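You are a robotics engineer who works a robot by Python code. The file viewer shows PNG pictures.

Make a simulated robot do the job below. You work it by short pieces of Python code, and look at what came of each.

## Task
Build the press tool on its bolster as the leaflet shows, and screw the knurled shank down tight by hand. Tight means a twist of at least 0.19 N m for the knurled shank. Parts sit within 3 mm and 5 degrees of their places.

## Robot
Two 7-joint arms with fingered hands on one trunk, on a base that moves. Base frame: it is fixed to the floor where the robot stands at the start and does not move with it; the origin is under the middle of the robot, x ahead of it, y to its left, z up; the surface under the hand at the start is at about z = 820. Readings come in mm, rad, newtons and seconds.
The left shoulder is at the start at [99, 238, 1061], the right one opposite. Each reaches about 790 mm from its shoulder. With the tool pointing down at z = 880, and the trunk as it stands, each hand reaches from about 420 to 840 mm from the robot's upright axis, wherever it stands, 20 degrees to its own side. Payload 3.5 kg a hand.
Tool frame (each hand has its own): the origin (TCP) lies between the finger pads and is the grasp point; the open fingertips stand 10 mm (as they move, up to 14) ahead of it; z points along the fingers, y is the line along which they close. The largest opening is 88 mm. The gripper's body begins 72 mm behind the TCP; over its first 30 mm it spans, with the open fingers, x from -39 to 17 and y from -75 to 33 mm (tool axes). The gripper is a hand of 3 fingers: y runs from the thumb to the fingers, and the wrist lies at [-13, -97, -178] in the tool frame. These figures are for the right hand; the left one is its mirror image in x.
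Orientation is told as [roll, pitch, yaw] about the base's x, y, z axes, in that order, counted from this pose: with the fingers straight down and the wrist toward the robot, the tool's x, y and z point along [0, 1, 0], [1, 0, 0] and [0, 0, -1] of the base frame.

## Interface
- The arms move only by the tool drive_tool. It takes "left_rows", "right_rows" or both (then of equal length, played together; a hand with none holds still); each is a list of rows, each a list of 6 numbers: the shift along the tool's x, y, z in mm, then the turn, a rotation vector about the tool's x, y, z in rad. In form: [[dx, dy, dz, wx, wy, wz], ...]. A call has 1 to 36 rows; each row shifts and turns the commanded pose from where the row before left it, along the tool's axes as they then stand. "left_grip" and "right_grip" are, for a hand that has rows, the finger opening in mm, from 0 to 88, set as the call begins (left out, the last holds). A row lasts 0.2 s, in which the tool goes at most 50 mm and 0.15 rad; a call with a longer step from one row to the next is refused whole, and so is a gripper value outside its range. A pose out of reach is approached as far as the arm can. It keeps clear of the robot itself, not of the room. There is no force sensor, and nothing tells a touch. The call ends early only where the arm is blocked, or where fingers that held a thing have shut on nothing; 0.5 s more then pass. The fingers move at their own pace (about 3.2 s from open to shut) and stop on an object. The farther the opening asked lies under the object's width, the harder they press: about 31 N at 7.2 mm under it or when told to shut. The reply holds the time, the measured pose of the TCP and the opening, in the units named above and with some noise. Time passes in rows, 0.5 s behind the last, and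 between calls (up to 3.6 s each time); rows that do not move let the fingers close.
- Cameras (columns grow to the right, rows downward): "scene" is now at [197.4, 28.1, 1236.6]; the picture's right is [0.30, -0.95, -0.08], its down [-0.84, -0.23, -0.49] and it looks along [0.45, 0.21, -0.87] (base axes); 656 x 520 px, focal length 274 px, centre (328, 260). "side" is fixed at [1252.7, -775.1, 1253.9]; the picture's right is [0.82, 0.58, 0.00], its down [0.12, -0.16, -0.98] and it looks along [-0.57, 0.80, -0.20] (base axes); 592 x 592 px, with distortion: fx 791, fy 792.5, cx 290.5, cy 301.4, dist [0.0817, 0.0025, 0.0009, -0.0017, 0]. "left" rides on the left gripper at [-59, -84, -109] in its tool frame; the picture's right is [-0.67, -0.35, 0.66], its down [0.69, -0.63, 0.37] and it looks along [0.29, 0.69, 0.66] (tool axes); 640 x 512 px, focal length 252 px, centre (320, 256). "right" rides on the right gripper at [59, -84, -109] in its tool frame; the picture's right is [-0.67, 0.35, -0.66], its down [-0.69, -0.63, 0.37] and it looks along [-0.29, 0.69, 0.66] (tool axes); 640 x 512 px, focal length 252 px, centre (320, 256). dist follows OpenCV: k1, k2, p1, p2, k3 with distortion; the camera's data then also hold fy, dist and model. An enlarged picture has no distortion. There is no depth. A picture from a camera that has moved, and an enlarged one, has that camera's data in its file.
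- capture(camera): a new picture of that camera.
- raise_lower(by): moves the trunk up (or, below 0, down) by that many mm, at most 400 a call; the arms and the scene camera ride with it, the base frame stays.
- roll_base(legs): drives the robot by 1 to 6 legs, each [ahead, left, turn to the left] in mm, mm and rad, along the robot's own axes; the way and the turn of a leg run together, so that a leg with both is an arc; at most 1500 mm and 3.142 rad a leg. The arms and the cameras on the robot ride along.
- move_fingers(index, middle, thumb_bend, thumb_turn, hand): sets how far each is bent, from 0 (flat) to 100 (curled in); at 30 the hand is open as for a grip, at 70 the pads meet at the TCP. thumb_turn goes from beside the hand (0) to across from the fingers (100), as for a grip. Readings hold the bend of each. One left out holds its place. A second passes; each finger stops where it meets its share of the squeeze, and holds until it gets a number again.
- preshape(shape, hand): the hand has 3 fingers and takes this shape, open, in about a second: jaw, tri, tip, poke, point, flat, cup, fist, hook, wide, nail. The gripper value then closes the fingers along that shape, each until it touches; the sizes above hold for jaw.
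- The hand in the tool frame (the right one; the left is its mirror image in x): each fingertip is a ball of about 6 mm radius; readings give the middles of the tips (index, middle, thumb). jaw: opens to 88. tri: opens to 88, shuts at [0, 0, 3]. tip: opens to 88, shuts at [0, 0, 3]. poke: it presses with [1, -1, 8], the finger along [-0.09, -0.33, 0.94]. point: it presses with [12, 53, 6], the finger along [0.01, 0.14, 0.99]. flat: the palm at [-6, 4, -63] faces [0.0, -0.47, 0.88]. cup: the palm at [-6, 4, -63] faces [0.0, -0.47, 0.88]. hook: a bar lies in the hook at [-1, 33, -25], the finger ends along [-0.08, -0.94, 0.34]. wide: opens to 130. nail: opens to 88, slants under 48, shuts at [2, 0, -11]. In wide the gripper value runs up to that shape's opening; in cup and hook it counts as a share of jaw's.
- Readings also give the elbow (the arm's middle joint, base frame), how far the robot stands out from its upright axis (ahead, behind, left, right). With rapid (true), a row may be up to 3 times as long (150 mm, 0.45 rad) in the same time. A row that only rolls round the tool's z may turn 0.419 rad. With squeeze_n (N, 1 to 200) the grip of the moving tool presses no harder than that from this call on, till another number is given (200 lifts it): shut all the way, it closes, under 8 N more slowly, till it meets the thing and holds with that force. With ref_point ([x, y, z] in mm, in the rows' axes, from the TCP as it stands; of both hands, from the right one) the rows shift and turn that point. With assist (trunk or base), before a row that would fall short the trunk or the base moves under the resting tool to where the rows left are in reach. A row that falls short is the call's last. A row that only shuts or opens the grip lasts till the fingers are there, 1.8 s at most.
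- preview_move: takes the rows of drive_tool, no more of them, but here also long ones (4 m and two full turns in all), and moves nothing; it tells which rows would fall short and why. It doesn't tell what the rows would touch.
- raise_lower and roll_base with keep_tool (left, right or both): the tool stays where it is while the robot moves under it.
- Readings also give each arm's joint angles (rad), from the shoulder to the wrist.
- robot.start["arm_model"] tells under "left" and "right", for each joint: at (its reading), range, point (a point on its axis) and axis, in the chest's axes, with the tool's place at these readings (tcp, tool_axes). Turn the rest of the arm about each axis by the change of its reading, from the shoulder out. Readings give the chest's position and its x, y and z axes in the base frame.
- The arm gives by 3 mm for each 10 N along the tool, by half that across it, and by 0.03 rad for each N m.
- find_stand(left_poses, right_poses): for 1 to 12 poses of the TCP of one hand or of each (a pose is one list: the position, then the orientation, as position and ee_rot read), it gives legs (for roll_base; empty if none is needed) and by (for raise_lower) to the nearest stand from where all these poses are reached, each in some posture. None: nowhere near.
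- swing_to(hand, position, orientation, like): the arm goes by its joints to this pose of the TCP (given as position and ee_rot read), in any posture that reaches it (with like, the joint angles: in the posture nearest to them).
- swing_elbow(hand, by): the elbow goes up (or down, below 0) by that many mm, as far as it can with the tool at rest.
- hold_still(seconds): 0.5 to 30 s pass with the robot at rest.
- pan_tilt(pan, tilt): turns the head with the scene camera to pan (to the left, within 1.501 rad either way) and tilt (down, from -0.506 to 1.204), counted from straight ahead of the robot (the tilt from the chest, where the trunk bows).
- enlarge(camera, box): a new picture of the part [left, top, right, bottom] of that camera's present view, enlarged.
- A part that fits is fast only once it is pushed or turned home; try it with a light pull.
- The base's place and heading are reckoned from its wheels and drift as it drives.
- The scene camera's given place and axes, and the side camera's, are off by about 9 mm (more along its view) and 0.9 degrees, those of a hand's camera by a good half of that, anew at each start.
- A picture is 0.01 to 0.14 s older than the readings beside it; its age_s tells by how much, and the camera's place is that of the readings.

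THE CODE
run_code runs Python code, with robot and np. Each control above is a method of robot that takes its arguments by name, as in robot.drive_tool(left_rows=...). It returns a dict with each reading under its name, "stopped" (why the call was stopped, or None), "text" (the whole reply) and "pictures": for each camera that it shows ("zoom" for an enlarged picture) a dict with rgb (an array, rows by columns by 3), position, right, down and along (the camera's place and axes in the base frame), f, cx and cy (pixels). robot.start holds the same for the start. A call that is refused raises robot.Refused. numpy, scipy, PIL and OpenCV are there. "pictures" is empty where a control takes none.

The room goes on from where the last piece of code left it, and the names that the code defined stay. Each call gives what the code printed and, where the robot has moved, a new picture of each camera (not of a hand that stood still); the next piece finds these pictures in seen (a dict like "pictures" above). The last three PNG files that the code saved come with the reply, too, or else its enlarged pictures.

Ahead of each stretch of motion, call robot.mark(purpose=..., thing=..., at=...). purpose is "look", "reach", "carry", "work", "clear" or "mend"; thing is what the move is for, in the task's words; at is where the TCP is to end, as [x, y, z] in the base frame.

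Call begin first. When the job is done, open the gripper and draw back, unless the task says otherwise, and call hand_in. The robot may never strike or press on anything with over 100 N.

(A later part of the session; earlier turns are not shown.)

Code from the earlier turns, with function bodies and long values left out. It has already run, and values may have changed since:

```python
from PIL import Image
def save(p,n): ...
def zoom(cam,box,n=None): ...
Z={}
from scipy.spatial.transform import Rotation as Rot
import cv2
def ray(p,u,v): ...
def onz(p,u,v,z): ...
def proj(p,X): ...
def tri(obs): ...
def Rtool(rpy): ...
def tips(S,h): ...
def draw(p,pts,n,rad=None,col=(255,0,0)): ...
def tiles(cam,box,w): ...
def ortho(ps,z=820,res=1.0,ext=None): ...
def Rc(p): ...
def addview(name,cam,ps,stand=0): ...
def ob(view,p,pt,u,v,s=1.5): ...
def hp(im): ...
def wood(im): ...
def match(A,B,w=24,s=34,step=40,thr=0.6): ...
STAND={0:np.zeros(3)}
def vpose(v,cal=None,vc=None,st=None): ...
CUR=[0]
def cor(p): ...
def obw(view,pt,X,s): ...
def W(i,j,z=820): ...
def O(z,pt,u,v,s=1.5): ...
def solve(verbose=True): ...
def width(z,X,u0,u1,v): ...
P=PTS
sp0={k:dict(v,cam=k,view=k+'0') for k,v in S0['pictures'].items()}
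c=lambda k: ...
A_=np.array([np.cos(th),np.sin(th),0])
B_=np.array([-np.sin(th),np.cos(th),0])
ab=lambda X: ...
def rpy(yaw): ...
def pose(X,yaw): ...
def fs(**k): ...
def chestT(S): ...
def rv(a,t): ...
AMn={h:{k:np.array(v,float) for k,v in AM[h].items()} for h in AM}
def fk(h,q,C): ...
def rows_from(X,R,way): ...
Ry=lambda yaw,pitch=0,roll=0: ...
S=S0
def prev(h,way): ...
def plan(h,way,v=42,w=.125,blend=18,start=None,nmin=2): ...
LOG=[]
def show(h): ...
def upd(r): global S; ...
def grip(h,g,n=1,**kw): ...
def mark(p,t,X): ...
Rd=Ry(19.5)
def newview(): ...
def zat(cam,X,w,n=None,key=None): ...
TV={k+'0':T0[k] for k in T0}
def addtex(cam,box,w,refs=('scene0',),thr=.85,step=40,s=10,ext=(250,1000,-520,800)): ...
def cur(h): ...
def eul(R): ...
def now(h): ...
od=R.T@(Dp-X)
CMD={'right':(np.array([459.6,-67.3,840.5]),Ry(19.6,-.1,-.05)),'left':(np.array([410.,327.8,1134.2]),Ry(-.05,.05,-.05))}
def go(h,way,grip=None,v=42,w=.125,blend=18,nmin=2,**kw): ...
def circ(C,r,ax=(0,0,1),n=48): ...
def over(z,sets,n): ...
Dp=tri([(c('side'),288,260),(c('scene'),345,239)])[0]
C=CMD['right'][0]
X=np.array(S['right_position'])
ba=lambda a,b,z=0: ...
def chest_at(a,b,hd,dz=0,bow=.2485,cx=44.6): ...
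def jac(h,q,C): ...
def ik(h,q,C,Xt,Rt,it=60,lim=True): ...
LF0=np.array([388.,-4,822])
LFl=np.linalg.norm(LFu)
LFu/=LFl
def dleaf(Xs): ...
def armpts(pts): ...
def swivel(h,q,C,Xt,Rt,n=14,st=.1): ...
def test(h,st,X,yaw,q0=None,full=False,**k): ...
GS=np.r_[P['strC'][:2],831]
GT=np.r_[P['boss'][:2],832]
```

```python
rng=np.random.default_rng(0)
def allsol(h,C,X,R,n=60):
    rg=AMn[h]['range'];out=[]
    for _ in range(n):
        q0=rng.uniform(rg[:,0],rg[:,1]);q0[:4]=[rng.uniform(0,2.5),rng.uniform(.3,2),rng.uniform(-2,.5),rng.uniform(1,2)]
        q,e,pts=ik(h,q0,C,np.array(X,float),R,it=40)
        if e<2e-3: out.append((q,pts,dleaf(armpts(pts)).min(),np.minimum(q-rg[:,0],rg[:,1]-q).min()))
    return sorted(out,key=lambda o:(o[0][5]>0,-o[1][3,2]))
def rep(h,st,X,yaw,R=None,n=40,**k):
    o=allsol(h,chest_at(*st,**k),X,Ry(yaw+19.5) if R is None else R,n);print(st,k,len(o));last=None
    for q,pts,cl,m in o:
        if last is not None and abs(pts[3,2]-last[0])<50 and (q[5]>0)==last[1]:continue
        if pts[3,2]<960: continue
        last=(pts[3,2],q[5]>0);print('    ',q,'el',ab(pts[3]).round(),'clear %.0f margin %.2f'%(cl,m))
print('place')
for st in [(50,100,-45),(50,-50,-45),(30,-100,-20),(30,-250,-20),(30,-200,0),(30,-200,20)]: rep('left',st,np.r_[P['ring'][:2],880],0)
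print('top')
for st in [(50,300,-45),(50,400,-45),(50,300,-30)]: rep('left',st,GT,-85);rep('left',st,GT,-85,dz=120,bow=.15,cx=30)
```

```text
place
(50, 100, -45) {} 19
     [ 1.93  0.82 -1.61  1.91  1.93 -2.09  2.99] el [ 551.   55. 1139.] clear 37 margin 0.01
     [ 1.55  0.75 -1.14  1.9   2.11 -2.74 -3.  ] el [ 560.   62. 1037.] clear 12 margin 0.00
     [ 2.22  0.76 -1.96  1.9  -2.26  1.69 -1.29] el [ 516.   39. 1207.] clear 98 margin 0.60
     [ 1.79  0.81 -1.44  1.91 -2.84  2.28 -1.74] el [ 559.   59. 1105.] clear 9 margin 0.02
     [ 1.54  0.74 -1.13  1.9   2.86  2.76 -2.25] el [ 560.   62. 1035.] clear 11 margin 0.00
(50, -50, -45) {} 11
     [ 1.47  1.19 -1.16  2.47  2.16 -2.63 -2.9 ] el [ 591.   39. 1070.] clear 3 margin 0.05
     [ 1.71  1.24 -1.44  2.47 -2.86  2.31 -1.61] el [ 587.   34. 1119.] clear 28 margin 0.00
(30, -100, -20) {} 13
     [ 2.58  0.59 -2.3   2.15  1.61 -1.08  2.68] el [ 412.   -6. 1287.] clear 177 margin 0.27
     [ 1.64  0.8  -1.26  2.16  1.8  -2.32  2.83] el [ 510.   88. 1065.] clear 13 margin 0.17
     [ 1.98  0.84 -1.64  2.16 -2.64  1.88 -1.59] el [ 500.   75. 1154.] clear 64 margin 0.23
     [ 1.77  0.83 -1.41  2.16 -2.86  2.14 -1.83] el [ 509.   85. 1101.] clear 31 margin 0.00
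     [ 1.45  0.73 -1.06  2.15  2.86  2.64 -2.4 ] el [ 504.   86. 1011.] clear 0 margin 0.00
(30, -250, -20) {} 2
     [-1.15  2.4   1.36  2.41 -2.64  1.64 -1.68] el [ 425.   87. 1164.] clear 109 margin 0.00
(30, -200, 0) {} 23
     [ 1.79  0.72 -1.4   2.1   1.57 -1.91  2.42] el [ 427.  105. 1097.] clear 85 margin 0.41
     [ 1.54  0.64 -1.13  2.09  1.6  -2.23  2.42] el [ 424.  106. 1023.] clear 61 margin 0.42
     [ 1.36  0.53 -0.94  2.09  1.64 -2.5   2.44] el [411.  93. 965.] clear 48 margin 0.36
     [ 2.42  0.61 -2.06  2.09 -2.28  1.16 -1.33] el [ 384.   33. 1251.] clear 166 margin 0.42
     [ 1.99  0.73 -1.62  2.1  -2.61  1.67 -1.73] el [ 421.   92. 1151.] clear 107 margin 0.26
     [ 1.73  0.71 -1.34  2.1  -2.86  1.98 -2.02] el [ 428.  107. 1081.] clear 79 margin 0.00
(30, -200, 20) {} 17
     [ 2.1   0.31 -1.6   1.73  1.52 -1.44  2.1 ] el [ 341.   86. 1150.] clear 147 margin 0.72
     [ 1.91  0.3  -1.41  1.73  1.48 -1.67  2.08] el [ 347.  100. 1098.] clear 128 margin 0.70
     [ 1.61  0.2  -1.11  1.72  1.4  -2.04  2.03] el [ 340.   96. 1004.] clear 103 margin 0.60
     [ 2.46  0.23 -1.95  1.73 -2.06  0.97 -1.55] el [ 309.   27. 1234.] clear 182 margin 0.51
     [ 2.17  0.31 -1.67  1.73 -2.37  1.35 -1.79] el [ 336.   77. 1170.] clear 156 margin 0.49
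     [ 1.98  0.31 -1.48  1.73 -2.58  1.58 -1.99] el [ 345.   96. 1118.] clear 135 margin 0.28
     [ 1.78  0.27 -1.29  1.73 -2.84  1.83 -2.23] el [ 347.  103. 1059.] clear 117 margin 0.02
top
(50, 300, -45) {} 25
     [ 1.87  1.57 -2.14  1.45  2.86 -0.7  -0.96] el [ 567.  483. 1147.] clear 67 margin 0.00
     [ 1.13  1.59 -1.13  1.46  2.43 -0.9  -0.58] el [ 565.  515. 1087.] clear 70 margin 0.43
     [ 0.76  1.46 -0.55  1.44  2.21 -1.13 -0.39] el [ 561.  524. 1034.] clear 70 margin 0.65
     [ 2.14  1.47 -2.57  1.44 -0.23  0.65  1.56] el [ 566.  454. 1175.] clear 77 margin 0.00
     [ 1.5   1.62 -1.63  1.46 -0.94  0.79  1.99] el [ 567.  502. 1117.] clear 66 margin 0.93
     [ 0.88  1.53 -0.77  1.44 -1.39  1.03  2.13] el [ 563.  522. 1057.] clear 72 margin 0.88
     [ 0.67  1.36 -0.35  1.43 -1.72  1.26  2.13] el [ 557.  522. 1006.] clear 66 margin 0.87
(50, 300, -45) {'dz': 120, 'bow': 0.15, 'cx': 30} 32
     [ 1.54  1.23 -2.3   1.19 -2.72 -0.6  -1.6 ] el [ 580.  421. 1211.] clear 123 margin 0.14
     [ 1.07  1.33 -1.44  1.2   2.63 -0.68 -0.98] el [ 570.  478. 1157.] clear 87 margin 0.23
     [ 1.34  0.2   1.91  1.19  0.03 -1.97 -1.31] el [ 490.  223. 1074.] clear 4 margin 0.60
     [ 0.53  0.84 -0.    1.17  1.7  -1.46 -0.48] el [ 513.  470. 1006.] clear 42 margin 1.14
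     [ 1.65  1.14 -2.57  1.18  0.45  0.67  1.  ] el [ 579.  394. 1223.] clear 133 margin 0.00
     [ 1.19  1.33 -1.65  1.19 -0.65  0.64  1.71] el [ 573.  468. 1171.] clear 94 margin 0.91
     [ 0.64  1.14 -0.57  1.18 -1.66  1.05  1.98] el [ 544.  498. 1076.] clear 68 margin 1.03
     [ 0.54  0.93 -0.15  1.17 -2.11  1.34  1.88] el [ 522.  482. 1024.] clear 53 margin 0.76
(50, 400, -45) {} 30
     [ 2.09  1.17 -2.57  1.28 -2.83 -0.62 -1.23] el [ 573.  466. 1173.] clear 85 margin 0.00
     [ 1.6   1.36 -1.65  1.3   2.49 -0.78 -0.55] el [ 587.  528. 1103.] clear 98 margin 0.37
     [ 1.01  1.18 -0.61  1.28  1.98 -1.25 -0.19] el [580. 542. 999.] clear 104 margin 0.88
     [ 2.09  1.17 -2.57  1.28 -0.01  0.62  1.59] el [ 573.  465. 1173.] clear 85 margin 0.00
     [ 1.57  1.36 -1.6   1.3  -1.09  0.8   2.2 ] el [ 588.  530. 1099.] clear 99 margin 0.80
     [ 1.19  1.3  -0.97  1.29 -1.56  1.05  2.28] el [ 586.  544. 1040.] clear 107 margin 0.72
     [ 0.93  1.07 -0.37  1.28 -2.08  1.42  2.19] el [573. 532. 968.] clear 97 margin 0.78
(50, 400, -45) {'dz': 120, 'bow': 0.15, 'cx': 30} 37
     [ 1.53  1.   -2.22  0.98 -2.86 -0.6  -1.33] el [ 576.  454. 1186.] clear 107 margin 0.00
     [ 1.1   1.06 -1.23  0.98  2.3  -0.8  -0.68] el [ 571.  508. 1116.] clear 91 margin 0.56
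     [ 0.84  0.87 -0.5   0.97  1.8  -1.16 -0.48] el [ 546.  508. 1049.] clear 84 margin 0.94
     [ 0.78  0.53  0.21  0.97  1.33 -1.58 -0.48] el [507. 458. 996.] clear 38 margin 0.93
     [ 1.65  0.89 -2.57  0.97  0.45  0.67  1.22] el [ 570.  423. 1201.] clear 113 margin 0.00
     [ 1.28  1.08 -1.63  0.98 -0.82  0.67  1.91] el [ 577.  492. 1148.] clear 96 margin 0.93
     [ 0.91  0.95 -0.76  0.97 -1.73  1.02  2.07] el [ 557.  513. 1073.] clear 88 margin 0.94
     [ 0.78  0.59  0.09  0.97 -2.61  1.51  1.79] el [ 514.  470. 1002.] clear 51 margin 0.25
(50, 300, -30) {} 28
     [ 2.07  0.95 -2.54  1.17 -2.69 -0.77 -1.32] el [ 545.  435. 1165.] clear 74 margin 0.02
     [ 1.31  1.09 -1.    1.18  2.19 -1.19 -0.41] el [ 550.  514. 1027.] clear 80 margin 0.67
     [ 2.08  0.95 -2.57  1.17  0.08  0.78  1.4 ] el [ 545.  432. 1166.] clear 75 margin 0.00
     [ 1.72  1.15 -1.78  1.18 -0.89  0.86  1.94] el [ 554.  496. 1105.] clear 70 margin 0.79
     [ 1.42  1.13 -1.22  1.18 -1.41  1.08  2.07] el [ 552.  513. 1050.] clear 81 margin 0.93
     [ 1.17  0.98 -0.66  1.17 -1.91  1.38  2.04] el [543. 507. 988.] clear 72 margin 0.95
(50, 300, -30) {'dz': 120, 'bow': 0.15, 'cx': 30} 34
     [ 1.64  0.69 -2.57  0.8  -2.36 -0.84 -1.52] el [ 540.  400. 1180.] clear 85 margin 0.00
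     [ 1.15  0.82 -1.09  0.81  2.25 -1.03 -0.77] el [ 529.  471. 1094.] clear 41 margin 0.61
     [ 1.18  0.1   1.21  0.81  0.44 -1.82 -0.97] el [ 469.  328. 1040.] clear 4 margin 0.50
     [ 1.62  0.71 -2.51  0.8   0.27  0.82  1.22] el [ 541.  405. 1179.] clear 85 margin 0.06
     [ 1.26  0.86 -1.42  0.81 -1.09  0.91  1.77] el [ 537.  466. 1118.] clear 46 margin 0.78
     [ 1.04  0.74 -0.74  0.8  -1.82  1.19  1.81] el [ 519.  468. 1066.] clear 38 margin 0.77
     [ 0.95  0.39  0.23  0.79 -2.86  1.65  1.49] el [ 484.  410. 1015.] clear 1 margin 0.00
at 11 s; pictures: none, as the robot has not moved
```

```python
ims=[]
for z in [0,150]:
    e=(0,500,-400,700)
    a=ortho([cor(p) for p in TV['right1']],z,ext=e,res=2);b=ortho([cor(sp0['scene']),c('s7')],z,ext=e,res=2)
    im=np.hstack([a,b]);im=np.clip(im.astype(float)*1.8,0,255).astype(np.uint8)
    for i in range(0,250,50): im[i,:]=[255,0,0]
    for j in range(0,1100,50): im[::3,j]=[255,0,0]
    ims.append(im)
Image.fromarray(np.vstack(ims)).save('a.png');save(TV['right1'][2],'b.png')
print('top')
for st in [(50,460,-45),(50,460,-60),(50,520,-60),(30,480,-55)]: rep('left',st,GT,-85,n=30)
print('str')
for st in [(50,500,-45),(50,520,-60),(30,540,-55)]: rep('left',st,GS,-103.5,n=30)
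```

```text
top
(50, 460, -45) {} 21
     [ 2.05  0.99 -2.57  1.12 -2.73 -0.67 -1.16] el [ 568.  472. 1160.] clear 86 margin 0.00
     [ 1.58  1.18 -1.55  1.13  2.41 -0.85 -0.44] el [ 591.  538. 1083.] clear 117 margin 0.45
     [ 1.17  1.03 -0.69  1.12  1.92 -1.26 -0.17] el [583. 544. 997.] clear 124 margin 0.94
     [ 2.05  0.99 -2.57  1.12  0.07  0.67  1.64] el [ 568.  472. 1160.] clear 86 margin 0.00
     [ 1.1   0.92 -0.43  1.11 -2.18  1.43  2.19] el [574. 533. 968.] clear 117 margin 0.68
(50, 460, -60) {} 20
     [ 1.15  1.63 -1.21  1.4   2.36 -0.79 -0.42] el [ 601.  542. 1094.] clear 105 margin 0.50
     [ 0.68  1.46 -0.46  1.38  2.07 -1.07 -0.2 ] el [ 599.  554. 1031.] clear 112 margin 0.79
     [ 1.51  1.64 -1.69  1.4  -0.96  0.69  2.21] el [ 600.  529. 1120.] clear 98 margin 0.79
     [ 0.82  1.55 -0.72  1.38 -1.45  0.94  2.36] el [ 601.  551. 1059.] clear 110 margin 0.64
     [ 0.58  1.29 -0.14  1.37 -1.95  1.3   2.31] el [592. 549. 984.] clear 108 margin 0.70
(50, 520, -60) {} 18
     [ 1.26  1.45 -1.22  1.24  2.26 -0.86 -0.31] el [ 607.  552. 1074.] clear 128 margin 0.60
     [ 0.93  1.32 -0.61  1.23  1.99 -1.13 -0.14] el [ 604.  558. 1017.] clear 133 margin 0.87
     [ 2.05  1.3  -2.57  1.23 -0.09  0.58  1.77] el [ 586.  487. 1165.] clear 98 margin 0.00
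     [ 1.42  1.47 -1.47  1.25 -1.17  0.79  2.34] el [ 606.  545. 1092.] clear 122 margin 0.66
     [ 0.85  1.22 -0.39  1.22 -1.97  1.27  2.34] el [598. 554. 990.] clear 130 margin 0.66
(30, 480, -55) {} 19
     [ 2.02  1.23 -2.57  1.14 -2.81 -0.68 -1.15] el [ 566.  471. 1158.] clear 83 margin 0.00
     [ 1.39  1.39 -1.38  1.15  2.41 -0.88 -0.46] el [ 584.  534. 1079.] clear 110 margin 0.45
     [ 1.05  1.28 -0.73  1.14  2.08 -1.14 -0.26] el [ 581.  542. 1022.] clear 117 margin 0.79
     [ 2.02  1.23 -2.57  1.14 -0.02  0.68  1.65] el [ 566.  471. 1158.] clear 82 margin 0.00
     [ 1.53  1.4  -1.61  1.15 -1.02  0.81  2.17] el [ 583.  527. 1096.] clear 104 margin 0.84
str
(50, 500, -45) {} 24
     [ 1.88  1.39 -2.35  1.07 -2.86 -1.16 -1.4 ] el [ 581.  633. 1138.] clear 204 margin 0.00
     [ 1.34  1.47 -1.4   1.08  2.86 -1.28 -1.05] el [ 580.  675. 1083.] clear 226 margin 0.00
     [ 1.6   0.45  1.84  1.08  0.11 -2.49 -1.17] el [ 543.  434. 1022.] clear 29 margin 0.37
     [ 1.97  1.33 -2.57  1.06 -0.17  1.17  1.  ] el [ 580.  616. 1149.] clear 193 margin 0.00
     [ 1.41  1.48 -1.52  1.08 -0.92  1.25  1.36] el [ 580.  671. 1090.] clear 225 margin 1.05
     [ 0.96  1.36 -0.69  1.07 -1.48  1.49  1.47] el [ 575.  685. 1029.] clear 230 margin 1.03
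     [ 0.82  1.15 -0.15  1.06 -2.04  1.8   1.41] el [567. 669. 973.] clear 219 margin 0.83
(50, 520, -60) {} 17
     [ 0.17  1.36  0.26  1.19  2.39 -1.65 -0.68] el [573. 682. 995.] clear 208 margin 0.48
     [ 2.02  1.77 -2.57  1.2  -0.39  1.13  1.07] el [ 585.  627. 1150.] clear 186 margin 0.00
     [ 0.15  1.66 -0.19  1.19 -1.1   1.31  1.42] el [ 580.  680. 1071.] clear 212 margin 0.91
     [ 0.14  1.43  0.17  1.18 -1.6   1.56  1.48] el [ 575.  685. 1013.] clear 210 margin 1.14
     [ 0.25  1.22  0.41  1.19 -2.05  1.85  1.41] el [569. 668. 962.] clear 199 margin 0.81
(30, 540, -55) {} 18
     [ 1.91  1.48 -2.57  1.01 -2.66 -1.21 -1.48] el [ 574.  611. 1142.] clear 189 margin 0.00
     [ 0.86  1.54 -0.8   1.01  2.74 -1.39 -0.95] el [ 572.  674. 1057.] clear 227 margin 0.13
     [ 0.64  1.32 -0.14  1.    2.36 -1.68 -0.7 ] el [566. 672. 997.] clear 223 margin 0.50
     [ 1.91  1.48 -2.57  1.01 -0.19  1.21  0.99] el [ 574.  611. 1142.] clear 189 margin 0.00
     [ 1.06  1.59 -1.15  1.02 -0.99  1.32  1.35] el [ 574.  668. 1078.] clear 224 margin 0.98
     [ 0.71  1.44 -0.44  1.   -1.48  1.52  1.43] el [ 570.  676. 1028.] clear 227 margin 0.97
at 11 s; pictures: a.png, b.png
```

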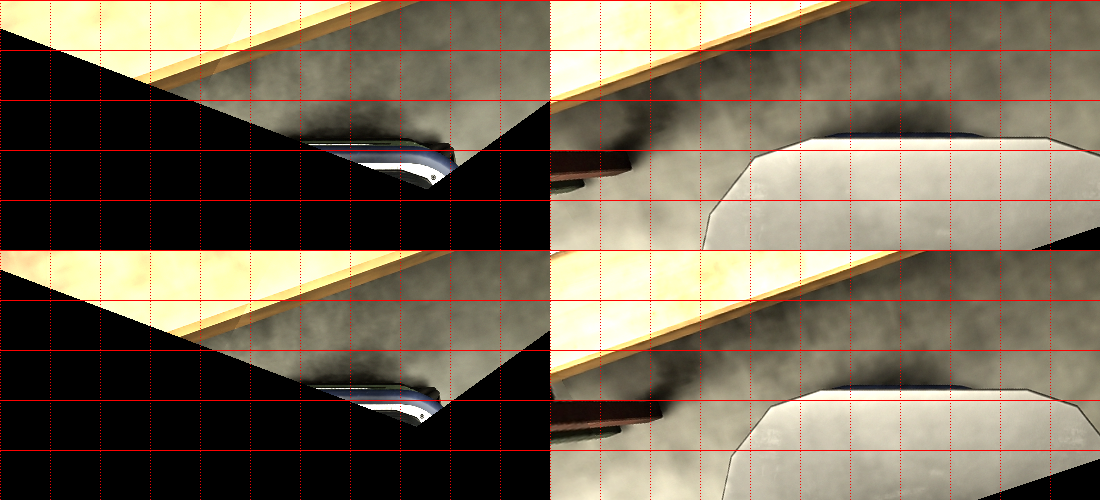

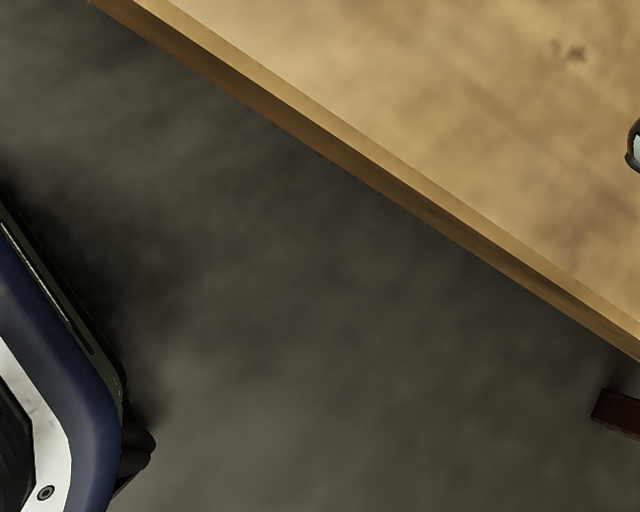

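```python
C=CMD['right'][0];PARK=np.array([390,-450,1080.])
mark('clear','die button',PARK)
grip('right',50)
go('right',[(C+[0,0,135],Rd),(PARK,Ry(5))],blend=14)
newview();zat('side',P['ring'],100,'a.png');zat('scene',P['ring'],110,'c.png');
mark('look','way to the stripper plate',S['left_position'])
upd(robot.pan_tilt(pan=1.15,tilt=0.7));print(S['text'])
```

```text
stopped None t 12.5 right [536.0, -10.1, 868.5] [ 0.06  0.11 19.6 ] gap 49.9 
 tips [[6.1, 30.9, 4.3], [-10.3, 30.8, 3.8], [-0.2, -32.8, 3.1]] bend [47.0, 47.0, 48.0, 100.0] 
 q [1.866, 0.822, -1.564, 1.925, -2.501, 1.281, -2.115] elbow [391.2, -330.9, 1126.5] chest [46.5, 0.7, 1065.0] base [1.6, 0.0, 0.001]
17 rows; cmd [ 390. -450. 1080.] [0. 0. 5.]
stopped None t 16.6 right [425.6, -344.4, 1062.6] [ 0.06 -0.23  8.48] gap 49.7 
 tips [[6.1, 30.9, 4.3], [-10.3, 30.8, 3.8], [-0.2, -32.8, 3.1]] bend [47.0, 47.0, 47.0, 100.0] 
 q [1.777, 2.087, -1.091, 2.238, -1.735, 1.388, -3.007] elbow [89.8, -518.6, 1176.8] chest [45.8, -0.3, 1065.5] base [1.6, 0.0, 0.001]
time_s: 18.1
left_position: [410.2, 327.0, 1134.4]
left_ee_rot: [0.0, 0.001, -0.002]
left_finger_gap: 87.5
left_shape: jaw
left_bend: [30.0, 30.0, 30.0, 97.0]
left_fingertips: [[-4.3, 49.6, 1.7], [9.4, 49.5, 2.8], [-0.1, -49.8, 1.9]]
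left_joint angles: [0.922, 2.307, -0.145, 2.091, 2.477, -1.389, 1.0]
left_elbow: [61.7, 473.1, 1248.8]
right_position: [425.0, -344.0, 1061.4]
right_ee_rot: [0.003, -0.004, 0.148]
right_finger_gap: 49.7
right_shape: jaw
right_bend: [47.0, 47.0, 47.0, 100.0]
right_fingertips: [[6.1, 30.9, 4.3], [-10.3, 30.8, 3.8], [-0.2, -32.8, 3.1]]
right_joint angles: [1.777, 2.087, -1.089, 2.239, -1.737, 1.391, -3.007]
right_elbow: [89.8, -518.6, 1176.8]
trunk travel left (down, up): [-149.0, 305.0]
robot x, y, heading: [1.6, 0.0, 0.001]
stands out: [484.0, 235.0, 550.0, 594.0]
chest position: [45.8, -0.2, 1065.5]
chest axes: [[0.9693, 0.0, -0.2458], [0.0, 1.0, 0.0001], [0.2458, -0.0001, 0.9693]]
head pan, tilt: [1.15, 0.702]
at 18 s; pictures: scene, right, side, a.png, c.png
```

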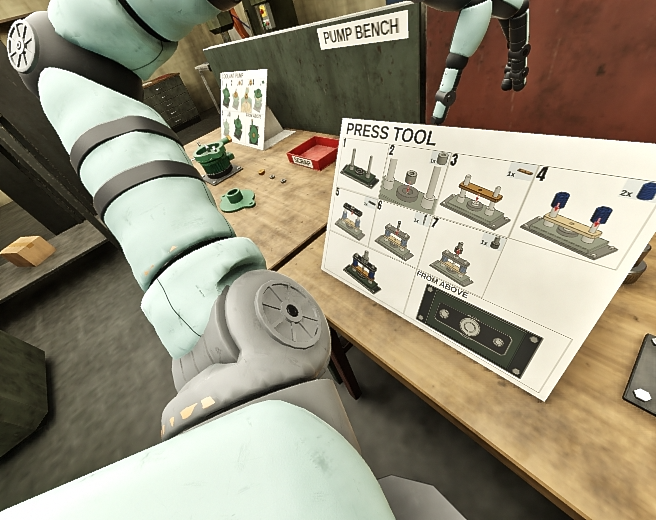

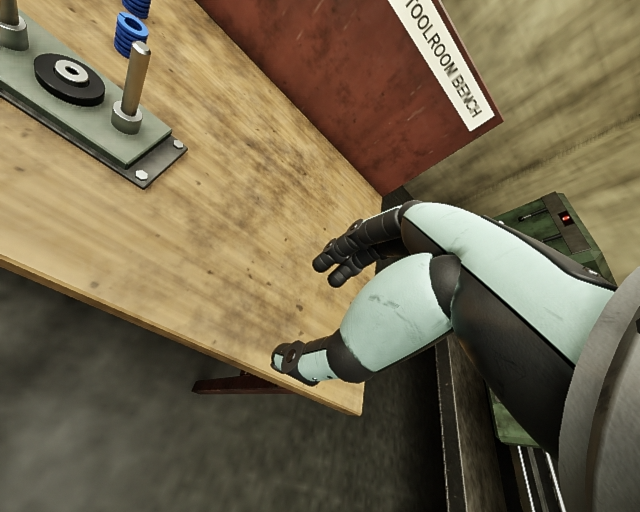

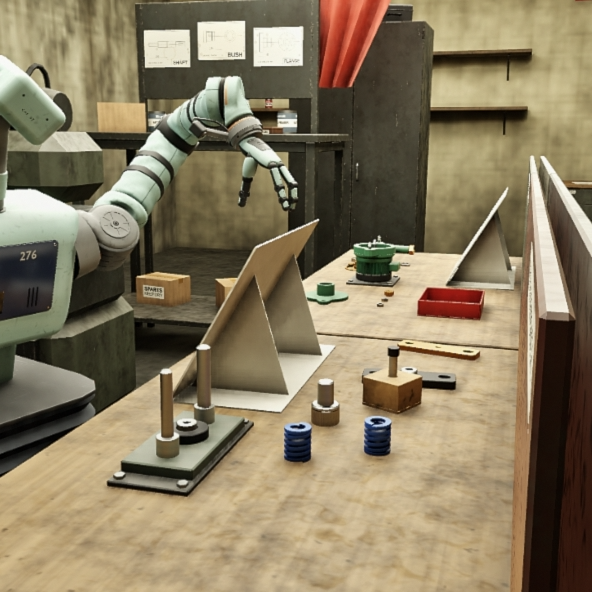

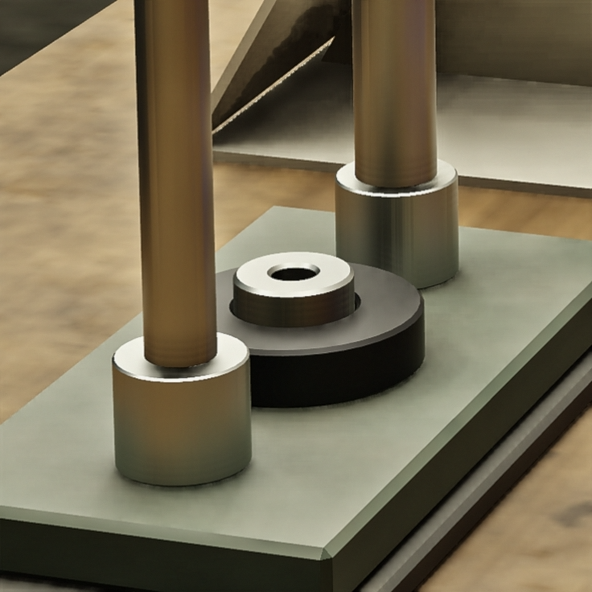

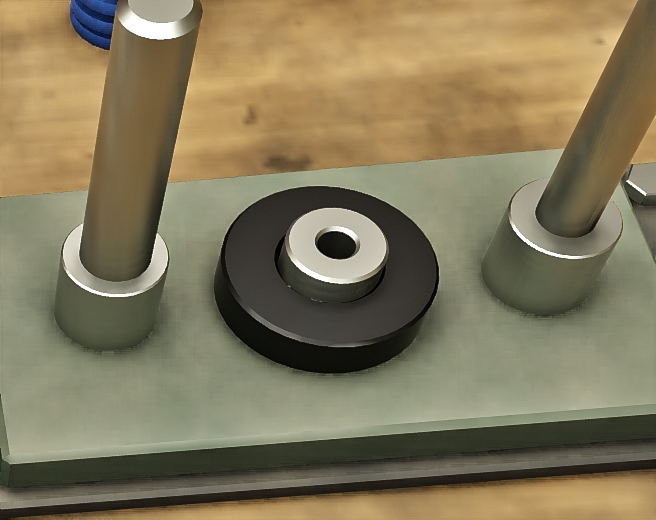

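```python
print(LOG[-2]['text'][:600])
print('die',tri([(c('side'),294,272),(c('scene'),338,243)]))
sc=cor(dict(seen['scene'],cam='scene'));sd=cor(dict(seen['side'],cam='side'))
for uv in [(48,414),(35,432),(2,458)]: print('machine',ab(onz(sc,*uv,0)))
print(tri([(sc,44,350),(c('d7'),392,57)]),ab(tri([(sc,44,350),(c('d7'),392,57)])[0]))
print('leg',ab(onz(sc,357,398,0)),ab(onz(sc,340,383,0)))
print('leaf',ab(tri([(sc,342,118),(c('d6'),470,40)])[0]),ab(onz(sc,321,268,823)))
print('cover',ab(onz(sc,238,200,825)),'shelf',ab(onz(sc,50,285,100)))
newview();zat('scene',[330,450,950],200,'a.png');zoom('scene',[0,200,260,480],'b.png')
X,R,pts,_=fk('left',S['left_joint angles'],chestT(S));zat('side',pts[3],260);over('side',[armpts(pts),pts],'c.png')
```

```text
time_s: 16.6
left_position: [410.1, 326.9, 1134.5]
left_ee_rot: [0.0, 0.001, -0.002]
left_finger_gap: 87.5
left_shape: jaw
left_bend: [30.0, 30.0, 30.0, 97.0]
left_fingertips: [[-4.3, 49.6, 1.7], [9.4, 49.5, 2.8], [-0.1, -49.8, 1.9]]
left_joint angles: [0.922, 2.307, -0.145, 2.091, 2.478, -1.389, 1.0]
left_elbow: [61.7, 473.1, 1248.8]
right_position: [425.6, -344.4, 1062.6]
right_ee_rot: [0.001, -0.004, 0.148]
right_finger_gap: 49.7
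right_shape: jaw
right_bend: [47.0, 47.0, 47.0, 100.0]
right_fingertips: [[6.1, 30.9, 4.3], [-10.3, 30.8, 3.8], [-0.2, -32.8, 3.1]]
right_joint angles: [1.777, 2.0
die (array([536.22, -13.8 , 867.31]), array([0.06, 0.06]))
machine [-850.28 1681.84    0.  ]
machine [-915.84 1626.43    0.  ]
machine [-1067.93  1622.88     0.  ]
(array([-589.11,  898.06,  702.77]), array([30.8, 30.8])) [-255.54 1043.2   702.77]
leg [340.82 454.05   0.  ] [337.27 554.91   0.  ]
leaf [ 528.52  418.67 1085.37] [382.41 419.53 823.  ]
cover [435.23 902.87 825.  ] shelf [-702.37 2911.24  100.  ]
at 18 s; pictures: a.png, b.png, c.png
```

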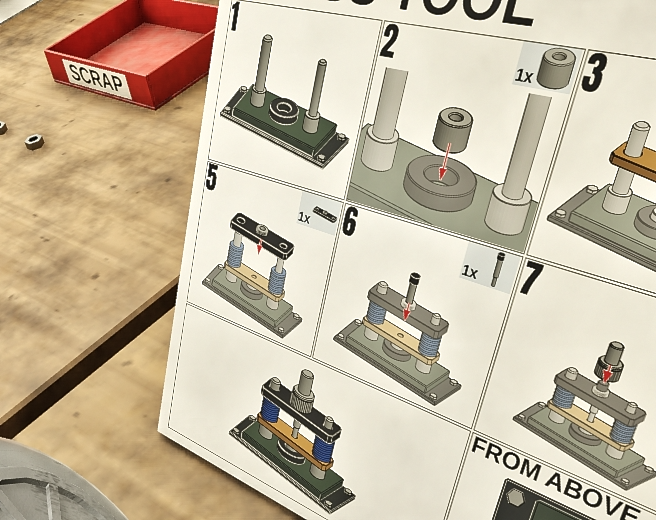

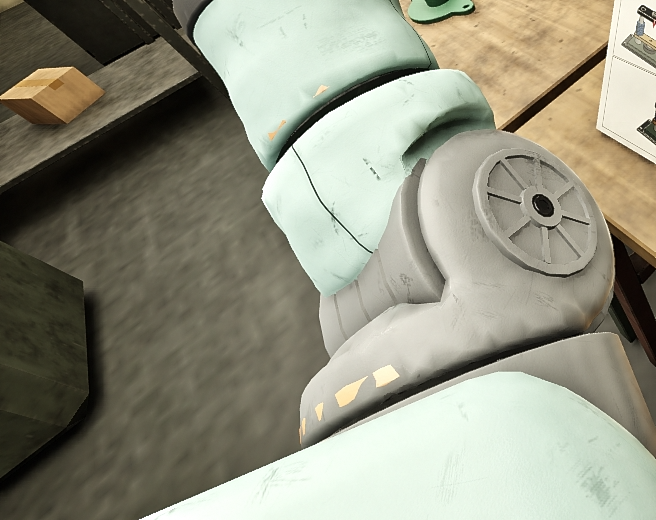

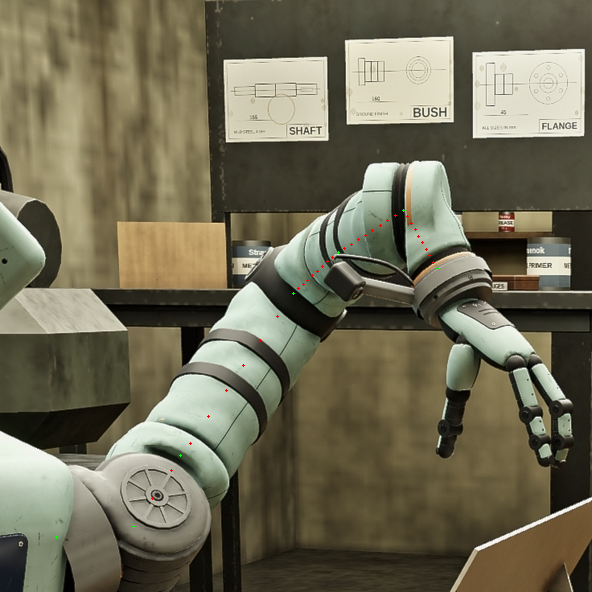

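```python
def base_ab():
    x,y,t=S['robot x, y, heading'];st=STAND.get(CUR[0],np.zeros(3));X=Rot.from_euler('z',st[2]).apply([x,y,0])+np.r_[st[:2],0]
    return np.r_[ab(X)[:2],np.degrees(t+st[2])-19.5]
def leg(s0,s1):
    t=np.radians(s1[2]-s0[2]);d=np.array(s1[:2],float)-s0[:2];m=np.radians(s0[2])+t/2
    v=np.array([[np.cos(m),np.sin(m)],[-np.sin(m),np.cos(m)]])@d/np.sinc(t/2/np.pi)
    return [float(v[0]),float(v[1]),float(t)]
def sync(h=None):
    for k in ([h] if h else ['left','right']):
        X,R=cur(k);X2,R2=np.array(S[k+'_position']),Rtool(S[k+'_ee_rot'])
        CMD[k]=(.25*X+.75*X2,Rot.from_matrix([R,R2]).mean().as_matrix())
L=leg(base_ab(),(48,420,-50));print(base_ab(),L)
mark('reach','stripper plate',GS)
upd(robot.roll_base(legs=[L]));print(S['text'],S['stopped'])
CUR[0]=1;STAND[1]=np.zeros(3);print(base_ab());sync()
```

```text
[  1.51  -0.53 -19.44] [-203.72306050801998, 376.57859379474763, -0.5333254218582705]
time_s: 21.4
left_position: [424.7, 499.9, 1134.9]
left_ee_rot: [0.0, 0.002, -0.522]
left_finger_gap: 87.5
left_shape: jaw
left_bend: [30.0, 30.0, 30.0, 97.0]
left_fingertips: [[-4.3, 49.6, 1.7], [9.4, 49.5, 2.8], [-0.1, -49.8, 1.9]]
left_joint angles: [0.922, 2.307, -0.145, 2.091, 2.477, -1.389, 1.0]
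left_elbow: [200.2, 796.4, 1248.4]
right_position: [103.4, -88.0, 1061.5]
right_ee_rot: [0.004, -0.003, -0.375]
right_finger_gap: 49.7
right_shape: jaw
right_bend: [47.0, 47.0, 47.0, 100.0]
right_fingertips: [[6.1, 30.9, 4.3], [-10.3, 30.8, 3.8], [-0.2, -32.8, 3.1]]
right_joint angles: [1.777, 2.086, -1.089, 2.238, -1.737, 1.391, -3.007]
right_elbow: [-275.9, -69.2, 1175.5]
trunk travel left (down, up): [-149.0, 306.0]
robot x, y, heading: [-95.3, 420.2, -0.52]
stands out: [484.0, 260.0, 550.0, 594.0]
chest position: [-52.4, 398.1, 1065.7]
chest axes: [[0.84, -0.4837, -0.2458], [0.4991, 0.8665, 0.0002], [0.2129, -0.1229, 0.9693]]
head pan, tilt: [1.15, 0.702] None
[ 50.43 427.91 -49.29]
at 21 s; pictures: scene, right, left, side
```

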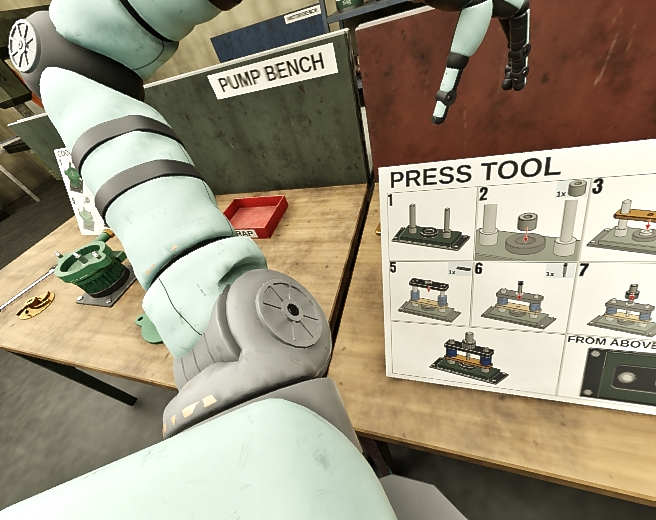

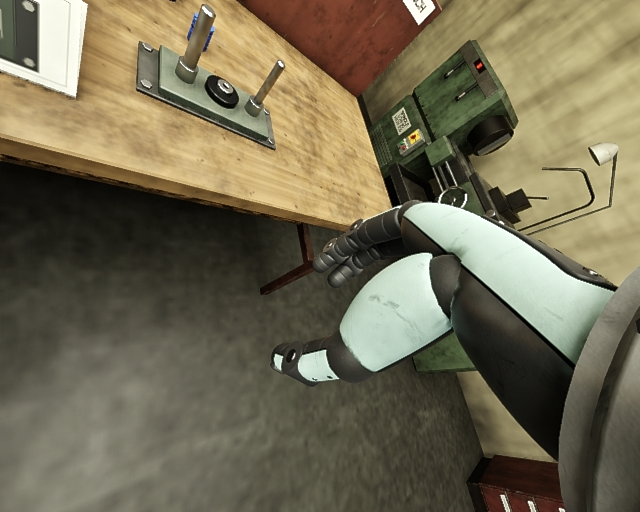

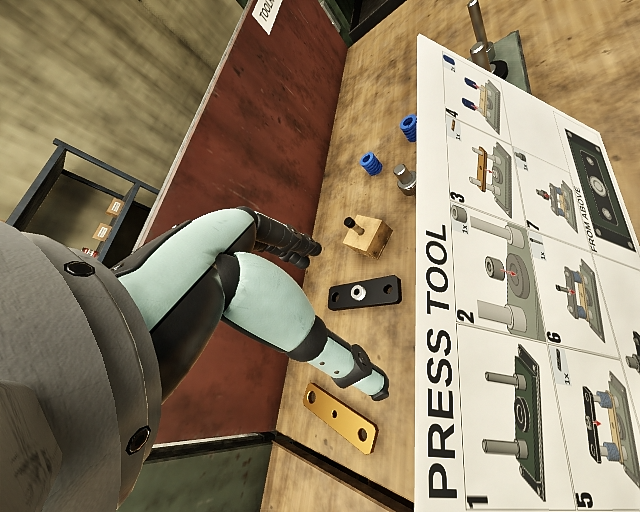

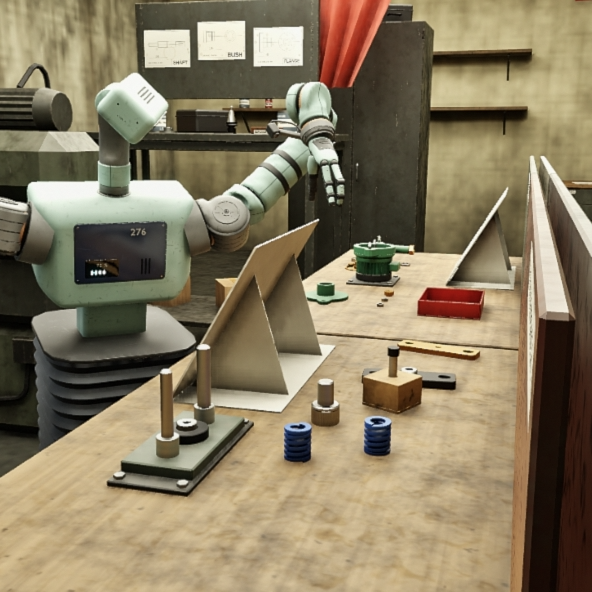

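```python
import inspect,types
co=solve.__code__
def patch(code):
    cs=[]
    for k in code.co_consts:
        if isinstance(k,types.CodeType):k=patch(k)
        elif isinstance(k,float) and k==.3:k=1.1
        cs.append(k)
    return code.replace(co_consts=tuple(cs))
solve.__code__=patch(co)
newview()
addtex('left',[270,0,640,512],190,refs=('scene0','side0'),s=25,thr=.75)
addtex('right',[0,0,390,230],200,refs=('scene0',),s=30)
zat('left',GS,130,'a.png');zat('left',[655,390,850],130,'b.png',key='l2');zat('side',CMD['left'][0],100,'c.png');
```

```text
left8 scene0 13 [ -9.  -18.7]
left8 side0 1 [ -8.42 -18.92]
right8 scene0 105 [ -8.01 -21.13]
at 21 s; pictures: a.png, b.png, c.png
```

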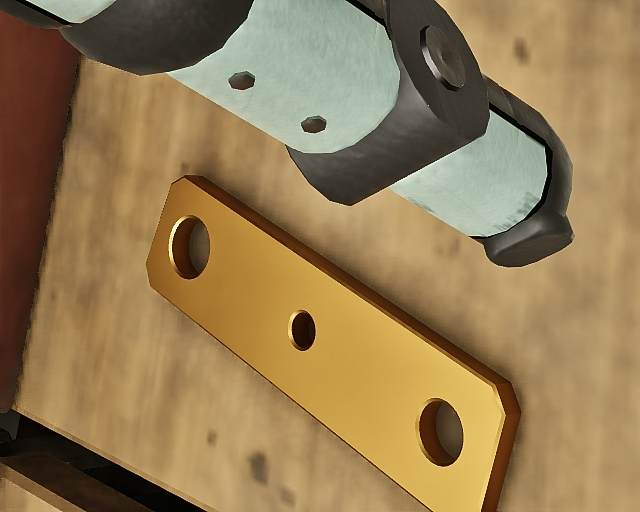

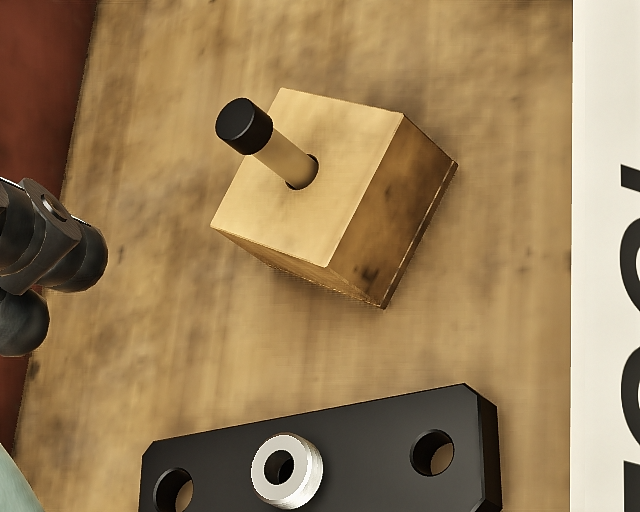

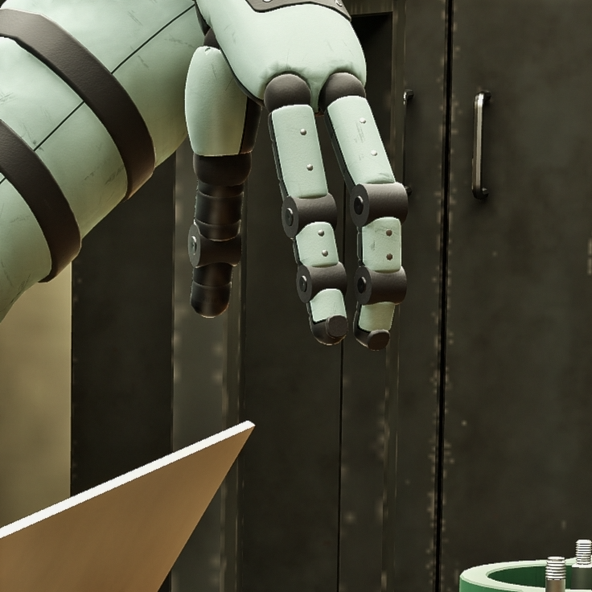

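```python
O('left','strC',301.5,330);O('left','strB',189,247);O('left','strS',440,432);O('d4','strB',474.5,288.5);O('d4','strS',109.5,236.5);O('d4','strC',288.5,262)
O('l2','punch',236,119);O('l2','boss',279,466);O('l2','topS',432.5,453);O('l2','topB',173,492,2);O('l2','blk1',211,227);O('l2','blk2',281,88)
solve()
def toW(X):
    st=STAND[CUR[0]];return Rot.from_euler('z',st[2]).apply(X)+np.r_[st[:2],0]
def toR(X):
    st=STAND[CUR[0]];return Rot.from_euler('z',-st[2]).apply(np.array(X,float)-np.r_[st[:2],0])
def RW(yaw,pitch=0,roll=0): return Ry(yaw-np.degrees(STAND[CUR[0]][2]),pitch,roll)
ang=lambda d:np.degrees(np.arctan2(d[1],d[0]))
print(base_ab(),ang(P['strB']-P['strS']),np.linalg.norm(P['strB']-P['strS']))
cx,cy=P['strC'][:2];Image.fromarray(ortho([c('left')],P['strC'][2],res=.3,ext=(cx-100,cx+100,cy-60,cy+60))).save('a.png')
def prev(h,way,**k):
    pl=plan(h,way,start=CMD[h],**k);r=robot.preview_move(**{h+'_rows':rows_from(*CMD[h],pl)});print(len(pl),r['text'].split('\n')[0]);return pl
def sim(h,pl,every=2):
    q=np.array(S[h+'_joint angles']);C=chestT(S)
    for i,(X,R) in enumerate(pl):
        q,e,pts=ik(h,q,C,X,R)
        if i%every==0 or i==len(pl)-1: print(i,'%.3f'%e,q,'el',ab(toW(pts[3])).round(),'clear %.0f'%dleaf(toW(armpts(pts))).min())
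yS=ang(P['strB']-P['strS'])-90;Rs=RW(yS);G=toR(P['strC'])
way=[(G+[-15,-10,290],RW(yS+12)),(G+[0,0,130],Rs),(G+[0,0,25],Rs)]
sim('left',prev('left',way))
```

```text
table z 821.29 median res 0.27 719
scene [-2.34  2.91  4.24] [ 1.18 -0.53  0.34]
side [ 3.87 -5.27 -1.  ] [-0.61 -0.28 -0.47]
left [-5.04 -0.8  -7.6 ] [ 0.24  0.   -0.2 ]
right [ 0.9  -1.58  3.85] [-0.47  0.29 -0.14]
stand 1 [-6.66 -8.37] -1.0802162687311083
outliers [('left0', 'leftt0', np.float64(3.2))] 12
postL [515.81  45.2  958.81] 
postR [556.94 -71.6  959.09] 
die [388.53 -43.2  843.02] 
punch [665.96 337.36 917.64] 
b1 [538.43 107.8  834.29] 
b2 [457.89  79.27 833.82] 
b3 [ 614.16 -105.29  834.28] 
b4 [ 533.24 -134.16  834.42] 
ring [536.   -13.15 859.14] 
sprF [744.95 150.59 865.7 ] 
sprN [668.45  64.86 865.93] 
shank [623.57 202.66 886.62] 
boss [635.74 455.35 847.01] 
topB [692.16 481.94 836.61] 
strC [589.79 672.97 832.41] 
blk1 [703.78 368.74 868.37] 
blk2 [697.11 299.59 868.38] 
rightt0 [ 493.22 -139.62 1189.73] [-1.07  0.38 -0.37]
rightm0 [ 593.95 -149.53 1187.73] [0.36 0.27 0.13]
righti0 [ 592.99 -134.88 1189.04] [-0.21  1.02 -0.46]
leftt0 [ 359.53  326.87 1132.51] [-0.57 -0.73  0.16]
lefti0 [ 459.24  322.76 1132.06] [-0.25 -0.44 -0.4 ]
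leftm0 [ 459.26  336.87 1130.75] [-0.15 -0.03 -0.58]
die2 [457.44 -70.97 843.03] 
rightt1 [358.44 -52.49 882.04] [0.42 0.62 0.17]
rightm1 [415.96 -41.62 881.42] [1.37 1.3  1.01]
rightt2 [431.98 -75.65 854.97] [-0.07 -0.08 -0.  ]
rightm2 [483.   -68.39 854.9 ] [ 0.26 -1.15  0.  ]
righti2 [477.88 -55.2  854.61] [-0.29 -0.45 -0.63]
strB [651.5  680.05 832.29] 
strS [528.   666.16 832.3 ] 
[ 49.41 421.21 -50.37] 6.415446712925558 124.28718293160135
14 left hand would fall short: row 9, 10, 11, 12, 13 (row 9: joint 3, 5 at its end (1 is at the shoulder); short by 11.0 mm and 0.017 rad; another posture of the arm reaches the last pose; with assist the robot looks for a place from which the rows are in reach)
0 0.000 [ 0.96  2.27 -0.2   2.07  2.47 -1.4   0.94] el [ 463.  674. 1241.] clear 182
2 0.001 [ 1.27  2.2  -0.61  1.88  2.57 -1.44  0.46] el [ 479.  687. 1210.] clear 196
4 0.001 [ 1.34  2.1  -0.78  1.53  2.78 -1.64 -0.02] el [ 505.  675. 1191.] clear 202
6 0.084 [ 1.46  1.92 -0.91  1.13  2.86 -1.97 -0.29] el [ 542.  642. 1169.] clear 183
8 0.138 [ 1.78  1.94 -1.53  1.19  2.86 -1.74 -0.66] el [ 541.  647. 1163.] clear 184
10 0.242 [ 1.81  1.89 -1.85  1.18  2.86 -1.55 -1.01] el [ 551.  636. 1154.] clear 177
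12 0.190 [ 0.7   1.8  -0.84  1.18  2.86 -1.41 -1.12] el [ 559.  639. 1115.] clear 174
13 0.001 [ 0.39  1.7  -0.39  1.17  2.86 -1.46 -1.02] el [ 558.  648. 1085.] clear 176
at 21 s; pictures: scene, side, a.png
```

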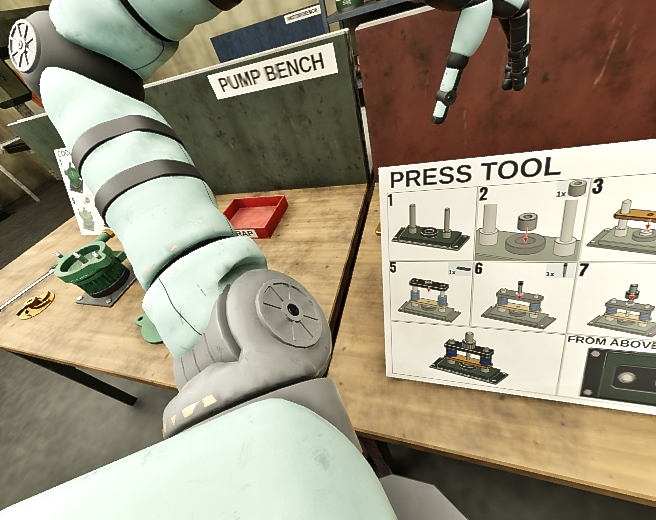

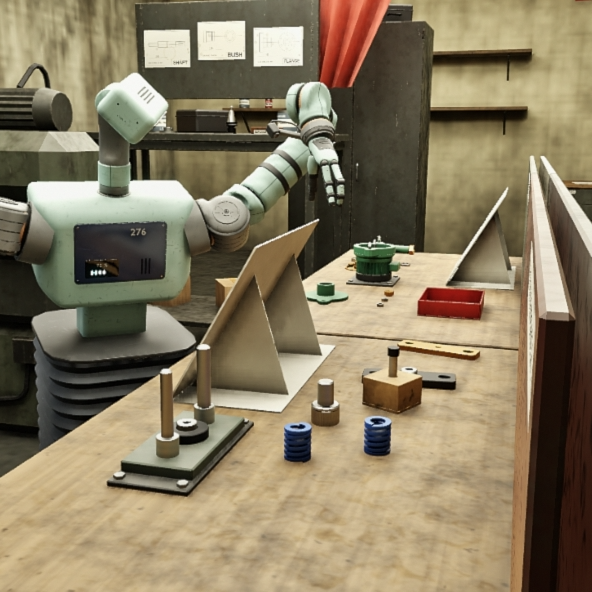

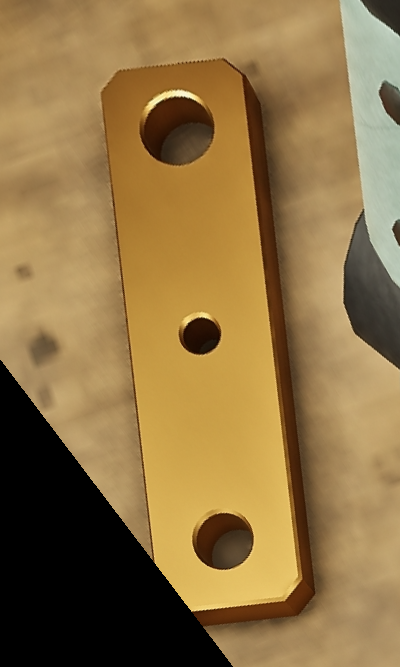

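```python
pb=lambda a,b,z:toR(ba(a,b,z))
Rb=lambda y,p=0,r=0:RW(y+19.5,p,r)
for way in [[(pb(680,400,1110),Rb(-60)),(pb(750,435,950),Rb(-85)),(G+[0,0,25],Rs)],
            [(pb(660,380,1120),Rb(-55)),(pb(740,430,900),Rb(-75)),(G+[0,0,25],Rs)],
            [(pb(680,330,1120),Rb(-75)),(pb(770,350,900),Rb(-95)),(G+[0,0,25],Rs)]]:
    pl=prev('left',way)
C=chestT(S);q0=np.array(S['left_joint angles'])
qg,e,pts=ik('left',[.7,1.4,-.3,1.1,2.45,-1.6,-.7],C,G+[0,0,60],Rs);print(qg,e,ab(pts[3]))
for t in np.linspace(0,1,11):
    X,R,pts,_=fk('left',q0+(qg-q0)*t,C);print(ab(toW(X)).round(),eul(R).round(),dleaf(toW(armpts(pts))).min().round(),dleaf(toW(X+np.array([[0,50,5],[0,-50,5],[-59,-84,-109]])@R.T)).round())
```

```text
13 left hand would fall short: row 11, 12, 13 (row 11: joint 3, 5 at its end (1 is at the shoulder); short by 8.0 mm and 0.035 rad; another posture of the arm reaches the last pose; with assist the robot looks for a place from which the rows are in reach)
15 left hand would fall short: row 13, 14, 15 (row 13: joint 5 at its end (1 is at the shoulder); short by 11.0 mm and 0.105 rad; another posture of the arm reaches the last pose; with assist the robot looks for a place from which the rows are in reach)
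14 every row is in reach
[ 0.29  1.64 -0.07  1.16  2.75 -1.63 -0.83] 6.818395414704716e-05 [ 552.66  670.05 1073.29]
[ 562.  315. 1137.] [ -0.  -0. -30.] 184.0 [ 73.  46. 175.]
[ 585.  314. 1130.] [  1.   2. -36.] 182.0 [ 84.  46. 161.]
[ 610.  316. 1119.] [  1.   4. -43.] 181.0 [ 98.  59. 147.]
[ 636.  320. 1105.] [  1.   5. -49.] 182.0 [116.  83. 135.]
[ 662.  327. 1086.] [  0.   6. -55.] 187.0 [137. 112. 126.]
[ 687.  336. 1063.] [ -1.   6. -61.] 192.0 [161. 145. 124.]
[ 712.  349. 1035.] [ -1.   5. -66.] 187.0 [188. 179. 131.]
[ 734.  365. 1004.] [ -1.   4. -71.] 183.0 [216. 215. 148.]
[754. 386. 970.] [ -1.   3. -75.] 180.0 [245. 252. 174.]
[769. 410. 932.] [ -1.   2. -79.] 179.0 [274. 289. 208.]
[781. 438. 892.] [  0.   0. -83.] 178.0 [300. 326. 247.]
at 21 s; pictures: scene, side
```

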